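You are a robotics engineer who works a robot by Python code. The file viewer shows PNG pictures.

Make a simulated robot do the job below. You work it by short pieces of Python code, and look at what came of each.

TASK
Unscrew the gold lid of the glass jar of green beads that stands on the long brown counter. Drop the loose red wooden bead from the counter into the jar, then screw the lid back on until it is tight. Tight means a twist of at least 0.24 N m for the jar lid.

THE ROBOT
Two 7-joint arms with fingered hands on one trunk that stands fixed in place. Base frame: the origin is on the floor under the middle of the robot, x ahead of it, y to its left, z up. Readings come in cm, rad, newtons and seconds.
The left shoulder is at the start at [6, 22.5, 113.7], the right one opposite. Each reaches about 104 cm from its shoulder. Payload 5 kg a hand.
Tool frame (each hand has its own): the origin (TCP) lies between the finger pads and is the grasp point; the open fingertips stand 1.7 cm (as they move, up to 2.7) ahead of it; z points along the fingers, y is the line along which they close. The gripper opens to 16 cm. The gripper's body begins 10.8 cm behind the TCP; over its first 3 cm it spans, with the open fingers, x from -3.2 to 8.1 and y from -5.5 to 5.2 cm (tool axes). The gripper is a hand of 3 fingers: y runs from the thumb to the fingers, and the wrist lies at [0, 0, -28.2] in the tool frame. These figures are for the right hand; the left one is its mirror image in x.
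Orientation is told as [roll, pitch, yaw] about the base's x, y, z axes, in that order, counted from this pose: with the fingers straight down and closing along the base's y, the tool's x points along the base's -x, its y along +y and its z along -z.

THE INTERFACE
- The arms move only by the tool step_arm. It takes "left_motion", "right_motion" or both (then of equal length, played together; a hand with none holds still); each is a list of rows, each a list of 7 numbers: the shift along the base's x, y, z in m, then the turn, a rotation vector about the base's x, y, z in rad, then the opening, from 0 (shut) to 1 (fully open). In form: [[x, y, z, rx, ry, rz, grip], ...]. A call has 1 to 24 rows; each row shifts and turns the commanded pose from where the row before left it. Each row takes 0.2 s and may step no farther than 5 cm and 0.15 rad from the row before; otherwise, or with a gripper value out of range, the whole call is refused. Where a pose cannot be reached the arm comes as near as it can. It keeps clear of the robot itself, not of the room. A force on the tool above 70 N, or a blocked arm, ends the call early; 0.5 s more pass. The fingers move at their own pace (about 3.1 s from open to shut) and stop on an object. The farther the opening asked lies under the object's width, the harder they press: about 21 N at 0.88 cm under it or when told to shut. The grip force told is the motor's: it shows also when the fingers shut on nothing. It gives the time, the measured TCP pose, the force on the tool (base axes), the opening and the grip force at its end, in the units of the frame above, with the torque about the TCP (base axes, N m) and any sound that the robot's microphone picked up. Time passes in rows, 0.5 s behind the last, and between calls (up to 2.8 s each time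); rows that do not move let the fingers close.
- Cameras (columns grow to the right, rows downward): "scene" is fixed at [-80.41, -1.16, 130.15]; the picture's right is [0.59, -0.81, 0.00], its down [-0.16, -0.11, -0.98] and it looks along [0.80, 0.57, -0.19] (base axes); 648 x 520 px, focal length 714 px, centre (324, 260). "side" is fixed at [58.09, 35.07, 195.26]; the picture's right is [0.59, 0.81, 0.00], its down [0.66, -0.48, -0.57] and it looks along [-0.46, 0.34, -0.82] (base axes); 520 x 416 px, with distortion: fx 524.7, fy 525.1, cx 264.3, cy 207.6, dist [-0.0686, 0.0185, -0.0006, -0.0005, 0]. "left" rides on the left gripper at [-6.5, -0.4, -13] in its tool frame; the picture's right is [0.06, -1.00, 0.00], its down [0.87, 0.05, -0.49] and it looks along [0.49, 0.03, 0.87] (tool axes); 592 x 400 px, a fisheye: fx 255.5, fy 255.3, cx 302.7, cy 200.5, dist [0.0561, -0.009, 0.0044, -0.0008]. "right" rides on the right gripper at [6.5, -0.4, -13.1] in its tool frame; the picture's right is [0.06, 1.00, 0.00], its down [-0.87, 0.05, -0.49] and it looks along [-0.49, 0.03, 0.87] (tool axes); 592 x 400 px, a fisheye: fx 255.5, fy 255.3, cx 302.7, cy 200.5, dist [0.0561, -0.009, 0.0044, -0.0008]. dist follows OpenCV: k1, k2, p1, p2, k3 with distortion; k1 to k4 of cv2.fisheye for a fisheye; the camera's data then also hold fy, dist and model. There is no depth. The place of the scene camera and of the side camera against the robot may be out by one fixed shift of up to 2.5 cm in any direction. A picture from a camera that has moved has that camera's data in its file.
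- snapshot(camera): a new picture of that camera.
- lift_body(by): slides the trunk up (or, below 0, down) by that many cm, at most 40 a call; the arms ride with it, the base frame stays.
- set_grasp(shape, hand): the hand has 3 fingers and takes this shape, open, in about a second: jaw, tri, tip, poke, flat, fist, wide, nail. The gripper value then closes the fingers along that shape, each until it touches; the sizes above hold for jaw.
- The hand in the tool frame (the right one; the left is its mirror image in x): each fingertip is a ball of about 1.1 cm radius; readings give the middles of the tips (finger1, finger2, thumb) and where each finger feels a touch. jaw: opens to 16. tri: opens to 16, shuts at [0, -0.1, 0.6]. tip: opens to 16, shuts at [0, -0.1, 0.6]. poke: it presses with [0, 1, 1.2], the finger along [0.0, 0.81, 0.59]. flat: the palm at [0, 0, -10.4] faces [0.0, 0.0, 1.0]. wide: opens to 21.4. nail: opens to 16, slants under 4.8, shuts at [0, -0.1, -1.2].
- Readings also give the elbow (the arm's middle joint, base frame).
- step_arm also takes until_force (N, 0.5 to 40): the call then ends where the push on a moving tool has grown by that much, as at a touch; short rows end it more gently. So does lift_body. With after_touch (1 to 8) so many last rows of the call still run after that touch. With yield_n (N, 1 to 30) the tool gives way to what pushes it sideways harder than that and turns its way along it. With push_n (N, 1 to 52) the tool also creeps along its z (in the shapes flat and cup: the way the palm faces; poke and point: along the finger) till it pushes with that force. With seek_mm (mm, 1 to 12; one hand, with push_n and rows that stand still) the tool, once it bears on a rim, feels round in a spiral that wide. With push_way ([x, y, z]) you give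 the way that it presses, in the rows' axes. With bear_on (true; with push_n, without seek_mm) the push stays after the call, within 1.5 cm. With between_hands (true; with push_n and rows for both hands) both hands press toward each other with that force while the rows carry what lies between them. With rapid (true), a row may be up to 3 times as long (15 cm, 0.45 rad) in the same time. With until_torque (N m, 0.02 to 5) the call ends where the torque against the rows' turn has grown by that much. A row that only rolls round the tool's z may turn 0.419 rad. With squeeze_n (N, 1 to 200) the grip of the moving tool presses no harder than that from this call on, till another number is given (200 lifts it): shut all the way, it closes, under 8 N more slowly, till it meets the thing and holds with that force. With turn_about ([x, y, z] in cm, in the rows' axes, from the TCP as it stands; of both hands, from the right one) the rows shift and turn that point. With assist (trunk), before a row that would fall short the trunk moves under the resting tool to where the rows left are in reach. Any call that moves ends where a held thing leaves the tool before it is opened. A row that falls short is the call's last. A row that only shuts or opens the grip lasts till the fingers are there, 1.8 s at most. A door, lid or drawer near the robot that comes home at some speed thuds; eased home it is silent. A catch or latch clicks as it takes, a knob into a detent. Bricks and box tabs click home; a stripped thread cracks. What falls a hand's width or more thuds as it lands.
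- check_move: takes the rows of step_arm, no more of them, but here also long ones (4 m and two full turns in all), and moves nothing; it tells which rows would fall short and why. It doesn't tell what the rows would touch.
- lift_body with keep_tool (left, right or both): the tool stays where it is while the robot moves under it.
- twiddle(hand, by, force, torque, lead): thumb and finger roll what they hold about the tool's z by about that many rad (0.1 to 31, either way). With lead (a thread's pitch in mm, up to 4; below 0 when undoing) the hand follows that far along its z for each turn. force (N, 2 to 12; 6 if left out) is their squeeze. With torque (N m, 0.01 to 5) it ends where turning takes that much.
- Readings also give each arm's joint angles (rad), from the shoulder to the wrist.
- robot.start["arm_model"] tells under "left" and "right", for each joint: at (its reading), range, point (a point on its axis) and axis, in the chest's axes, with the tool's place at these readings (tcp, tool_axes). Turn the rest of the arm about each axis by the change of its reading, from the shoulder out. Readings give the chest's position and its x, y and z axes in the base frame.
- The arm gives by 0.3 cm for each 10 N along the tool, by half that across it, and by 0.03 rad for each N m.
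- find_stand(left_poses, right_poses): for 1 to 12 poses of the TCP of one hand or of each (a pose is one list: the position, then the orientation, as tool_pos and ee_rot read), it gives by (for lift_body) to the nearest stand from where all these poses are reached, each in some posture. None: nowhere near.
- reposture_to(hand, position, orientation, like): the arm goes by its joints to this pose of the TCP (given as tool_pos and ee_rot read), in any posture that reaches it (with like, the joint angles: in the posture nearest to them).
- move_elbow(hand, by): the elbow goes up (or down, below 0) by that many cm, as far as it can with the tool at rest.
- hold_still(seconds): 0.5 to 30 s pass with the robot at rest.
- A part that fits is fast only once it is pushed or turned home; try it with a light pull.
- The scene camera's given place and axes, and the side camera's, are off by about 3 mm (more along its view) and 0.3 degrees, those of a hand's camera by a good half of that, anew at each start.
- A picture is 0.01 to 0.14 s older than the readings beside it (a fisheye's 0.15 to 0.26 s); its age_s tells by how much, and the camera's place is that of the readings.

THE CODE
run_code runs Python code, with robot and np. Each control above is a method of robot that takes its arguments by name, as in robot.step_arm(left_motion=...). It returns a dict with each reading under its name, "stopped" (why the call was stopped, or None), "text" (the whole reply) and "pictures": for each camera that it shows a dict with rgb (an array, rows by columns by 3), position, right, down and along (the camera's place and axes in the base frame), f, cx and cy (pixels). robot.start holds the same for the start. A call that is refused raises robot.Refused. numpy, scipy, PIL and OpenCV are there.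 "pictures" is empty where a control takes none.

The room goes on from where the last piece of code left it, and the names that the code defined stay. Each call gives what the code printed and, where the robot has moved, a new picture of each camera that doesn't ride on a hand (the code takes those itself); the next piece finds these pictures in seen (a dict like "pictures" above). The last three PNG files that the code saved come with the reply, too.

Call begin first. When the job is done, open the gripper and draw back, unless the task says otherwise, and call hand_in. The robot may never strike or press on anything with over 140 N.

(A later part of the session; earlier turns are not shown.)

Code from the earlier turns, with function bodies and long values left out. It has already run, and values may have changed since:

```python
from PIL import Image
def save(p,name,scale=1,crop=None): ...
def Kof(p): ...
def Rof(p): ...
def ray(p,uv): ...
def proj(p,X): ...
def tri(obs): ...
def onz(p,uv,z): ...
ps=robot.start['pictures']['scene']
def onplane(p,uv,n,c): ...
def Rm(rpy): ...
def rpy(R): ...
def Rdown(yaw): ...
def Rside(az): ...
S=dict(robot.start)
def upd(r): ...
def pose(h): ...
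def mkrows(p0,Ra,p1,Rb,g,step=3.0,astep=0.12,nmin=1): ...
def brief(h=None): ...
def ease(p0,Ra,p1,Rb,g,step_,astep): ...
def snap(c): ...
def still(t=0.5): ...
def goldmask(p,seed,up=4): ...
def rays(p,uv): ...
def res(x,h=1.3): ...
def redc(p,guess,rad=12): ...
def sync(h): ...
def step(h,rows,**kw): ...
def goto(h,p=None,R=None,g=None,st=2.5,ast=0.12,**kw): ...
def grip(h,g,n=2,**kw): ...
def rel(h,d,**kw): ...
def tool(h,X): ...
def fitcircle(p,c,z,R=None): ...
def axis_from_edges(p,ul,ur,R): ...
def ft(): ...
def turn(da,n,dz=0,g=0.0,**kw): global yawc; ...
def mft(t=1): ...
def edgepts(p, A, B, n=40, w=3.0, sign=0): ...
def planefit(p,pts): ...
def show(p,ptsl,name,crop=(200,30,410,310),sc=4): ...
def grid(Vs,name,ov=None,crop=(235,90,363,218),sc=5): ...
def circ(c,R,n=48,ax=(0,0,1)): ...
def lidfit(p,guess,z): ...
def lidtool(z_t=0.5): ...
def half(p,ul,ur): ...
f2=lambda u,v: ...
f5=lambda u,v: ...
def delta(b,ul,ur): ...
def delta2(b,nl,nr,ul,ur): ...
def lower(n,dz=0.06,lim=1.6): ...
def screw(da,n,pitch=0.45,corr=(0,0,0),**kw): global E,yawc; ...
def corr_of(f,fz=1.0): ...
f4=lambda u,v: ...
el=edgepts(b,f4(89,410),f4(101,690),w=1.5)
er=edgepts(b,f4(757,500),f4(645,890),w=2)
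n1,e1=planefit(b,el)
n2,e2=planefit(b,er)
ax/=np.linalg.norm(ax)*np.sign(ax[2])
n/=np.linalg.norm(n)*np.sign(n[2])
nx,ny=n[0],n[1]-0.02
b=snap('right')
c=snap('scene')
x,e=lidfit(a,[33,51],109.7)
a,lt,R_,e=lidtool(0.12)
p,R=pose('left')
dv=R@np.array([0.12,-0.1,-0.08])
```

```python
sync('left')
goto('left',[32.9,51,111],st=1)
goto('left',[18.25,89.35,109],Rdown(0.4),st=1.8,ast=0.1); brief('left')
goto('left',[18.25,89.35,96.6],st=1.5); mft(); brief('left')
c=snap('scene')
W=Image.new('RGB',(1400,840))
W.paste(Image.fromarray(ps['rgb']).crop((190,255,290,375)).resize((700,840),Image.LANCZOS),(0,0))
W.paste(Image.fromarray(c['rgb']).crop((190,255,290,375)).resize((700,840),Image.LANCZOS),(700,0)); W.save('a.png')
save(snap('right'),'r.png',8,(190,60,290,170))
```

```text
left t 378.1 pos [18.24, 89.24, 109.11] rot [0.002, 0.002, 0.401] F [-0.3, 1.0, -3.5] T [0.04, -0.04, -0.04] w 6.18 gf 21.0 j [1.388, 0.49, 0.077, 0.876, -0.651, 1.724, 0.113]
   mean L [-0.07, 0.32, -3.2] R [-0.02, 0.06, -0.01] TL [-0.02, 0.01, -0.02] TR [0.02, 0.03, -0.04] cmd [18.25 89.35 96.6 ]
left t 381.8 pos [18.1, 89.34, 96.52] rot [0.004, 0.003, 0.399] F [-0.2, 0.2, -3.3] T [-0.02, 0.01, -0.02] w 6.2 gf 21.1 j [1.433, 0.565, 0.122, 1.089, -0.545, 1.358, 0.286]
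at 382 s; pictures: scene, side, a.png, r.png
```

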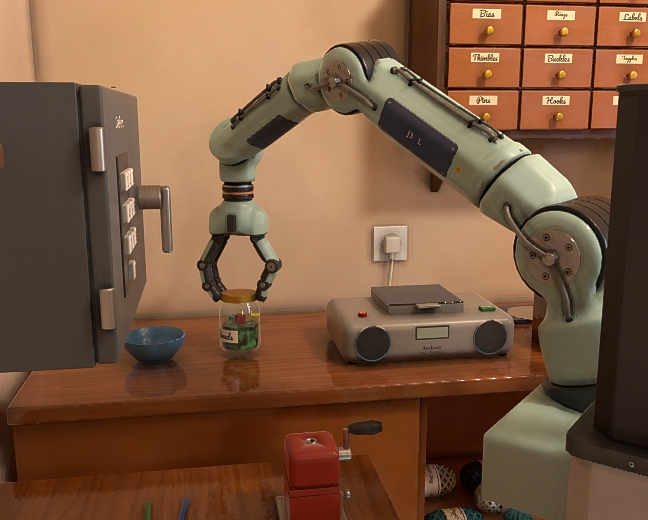

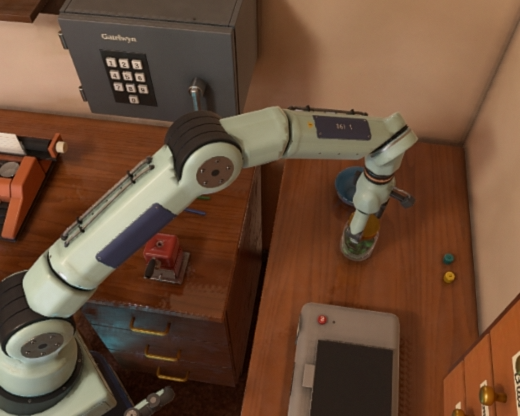

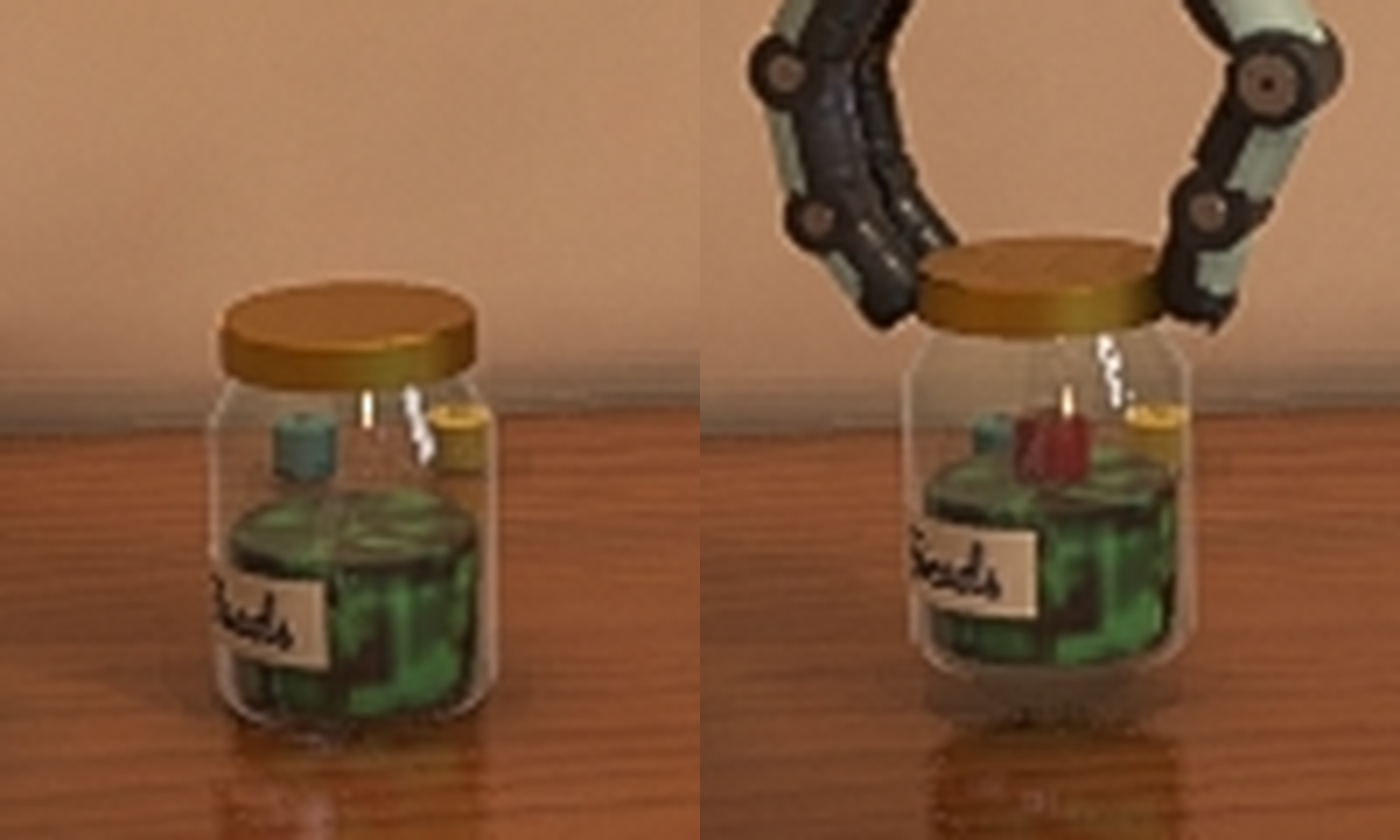

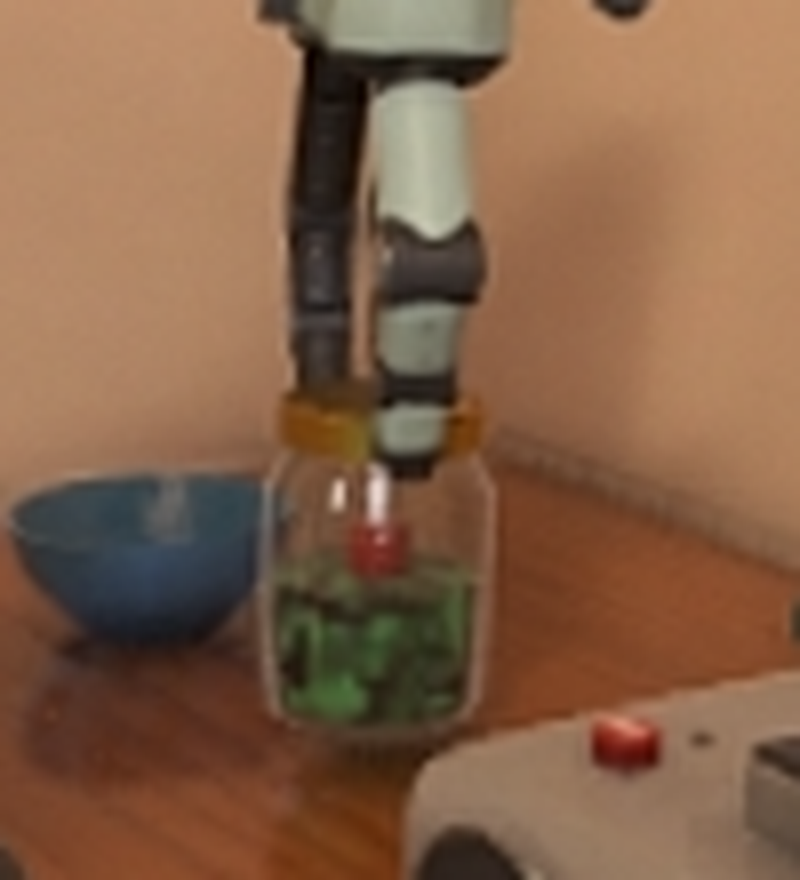

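```python
goto('left',[18.35,89.35,95.8],Rdown(0.33),st=0.5)
r=step('left',[[0,0,-0.0008,0,0,0,0.0]]*14,until_force=3); f=mft(); brief('left')
if f[2]<-1.2:
    step('left',[[0,0,-0.0006,0,0,0,0.0]]); f=mft(); brief('left')
assert f[2]>-1.6
step('left',[[0,0,0,0,0,0,g] for g in (0.36,0.39,0.42,0.46,0.52,0.62)]); mft(); brief('left')
rel('left',[0,0,8],st=1.5); still(1)
a=snap('left'); save(a,'l.png',2); x,e=lidfit(a,[18.3,89.5],95.07); print(x,e)
goto('left',[20,70,116],Rdown(0.0),g=1.0,st=2.5)
goto('right',[38,22,112],g=1.0,st=2.5); still(3); brief()
c=snap('scene'); d_=snap('side')
W=Image.new('RGB',(1400,840))
W.paste(Image.fromarray(ps['rgb']).crop((190,255,290,375)).resize((700,840),Image.LANCZOS),(0,0))
W.paste(Image.fromarray(c['rgb']).crop((190,255,290,375)).resize((700,840),Image.LANCZOS),(700,0)); W.save('a.png')
save(snap('right'),'r.png',2)
```

```text
STOPPED: stopped in row 12 (left hand): the force on the tool changed by as much as was asked; the commanded pose now lies on the row's line, as far along as the tool got
   mean L [0.14, 0.1, -3.14] R [-0.05, 0.16, 0.03] TL [0.0, 0.0, -0.01] TR [0.04, 0.0, 0.03] cmd [18.43 89.26 95.14]
left t 386.5 pos [18.43, 89.28, 95.13] rot [0.001, 0.002, 0.334] F [-0.6, -0.1, -3.3] T [0.0, 0.0, -0.01] w 6.2 gf 21.0 j [1.436, 0.583, 0.131, 1.096, -0.543, 1.332, 0.236]
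   mean L [-0.67, -0.53, -0.57] R [0.14, -0.32, 0.25] TL [0.04, -0.03, -0.04] TR [-0.02, 0.02, -0.02] cmd [18.43 89.26 95.08]
left t 388.1 pos [18.47, 89.29, 94.95] rot [0.001, 0.002, 0.334] F [-0.7, -1.3, 0.1] T [0.04, -0.03, -0.04] w 6.19 gf 21.3 j [1.436, 0.585, 0.131, 1.096, -0.543, 1.328, 0.237]
   mean L [-0.16, -0.06, 0.43] R [0.03, -0.22, -0.26] TL [-0.03, 0.0, 0.01] TR [-0.02, 0.0, -0.01] cmd [18.43 89.26 95.08]
left t 396.1 pos [18.49, 89.26, 94.94] rot [0.001, 0.002, 0.334] F [-0.5, -0.4, -0.4] T [-0.03, 0.0, 0.01] w 9.49 gf 0.0 j [1.436, 0.585, 0.131, 1.096, -0.543, 1.328, 0.237]
[18.247 89.55   3.406] 0.036934291535097696
left t 406.9 pos [20.05, 69.98, 115.94] rot [0.003, 0.001, -0.004] F [-0.4, 1.1, 0.4] T [-0.02, -0.01, -0.02] w 15.98 gf 0.1 j [1.337, -0.056, 0.143, 1.618, -0.557, 1.484, -0.035]
right t 406.9 pos [37.76, 21.94, 112.06] rot [0.954, 1.511, -0.612] F [0.2, -0.7, 0.7] T [0.02, 0.0, 0.0] w 15.9 gf 0.1 j [0.562, 1.381, 1.244, 2.375, 0.101, -0.246, -0.045]
at 407 s; pictures: scene, side, l.png, a.png, r.png
```

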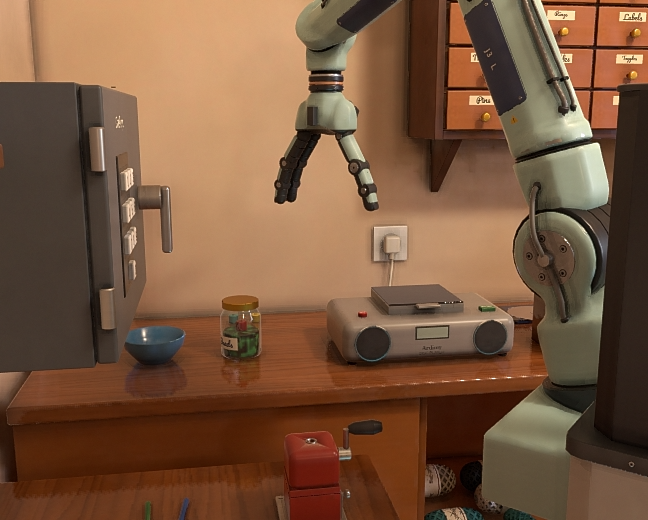

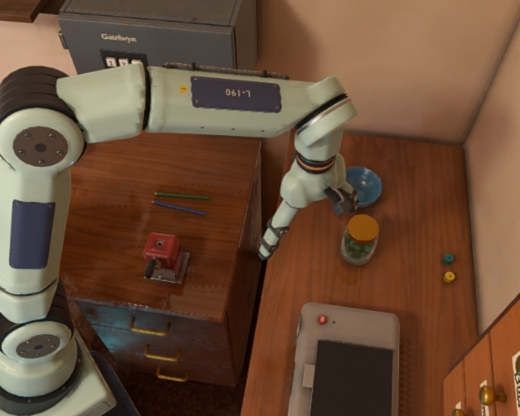

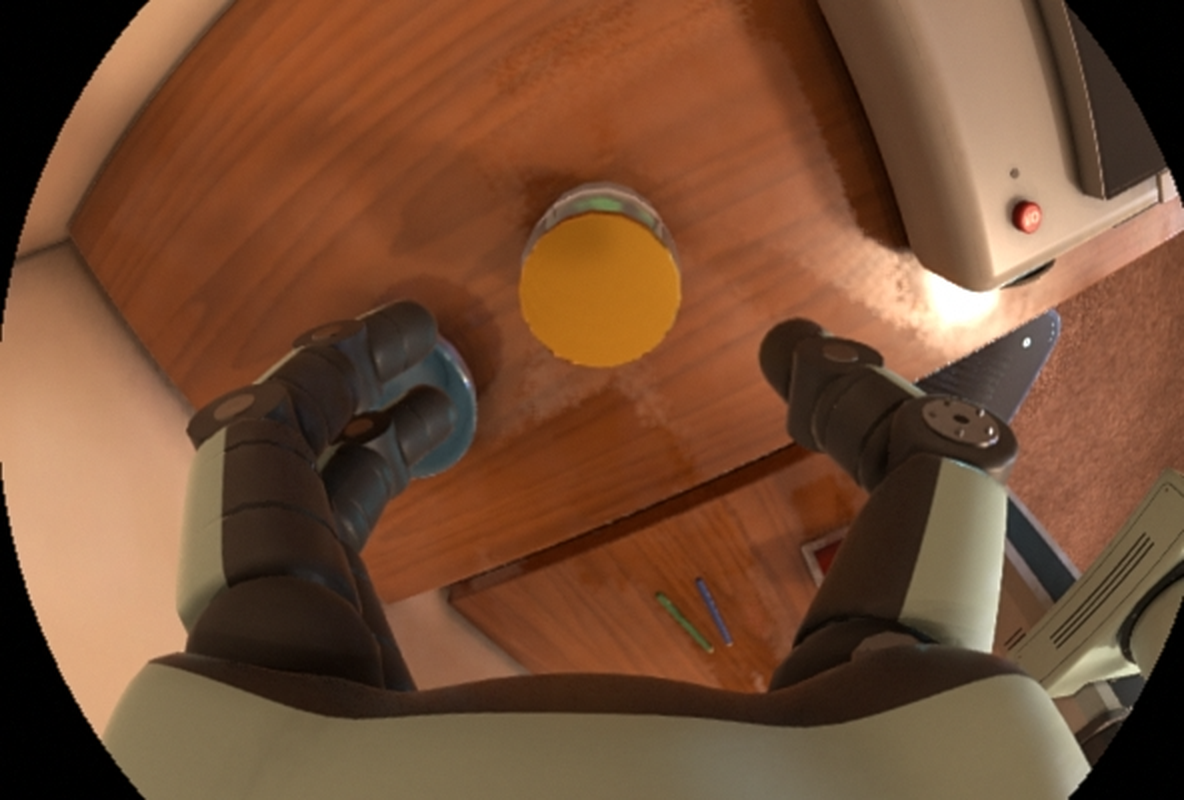

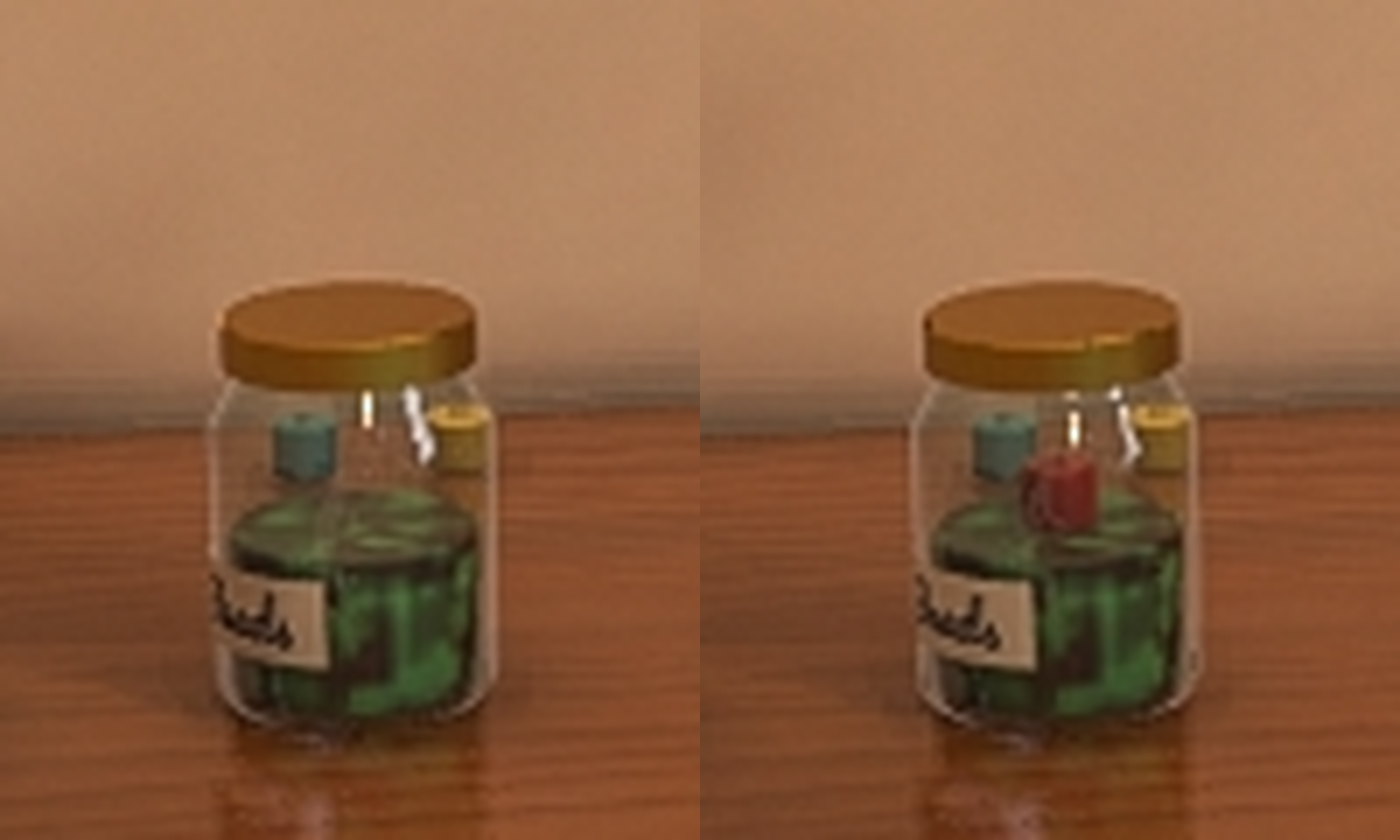

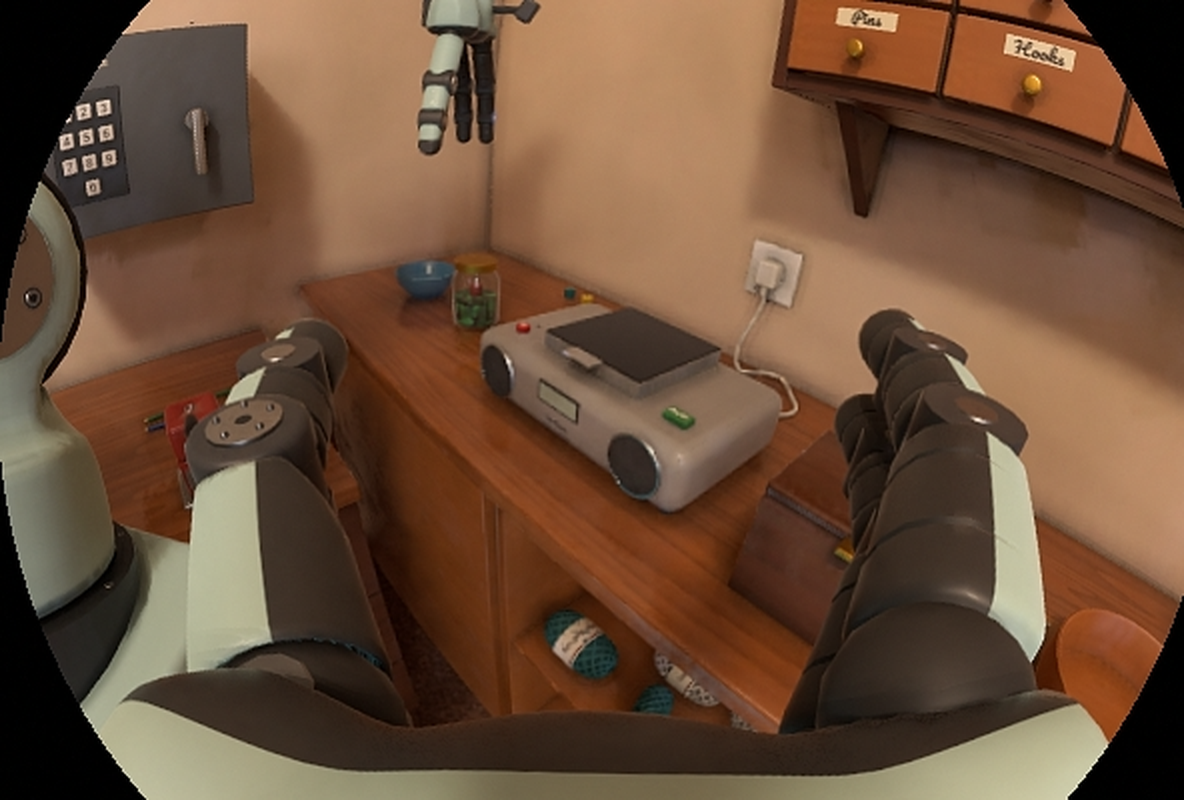

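Request:
hand_in()

```text
Handed in.
```

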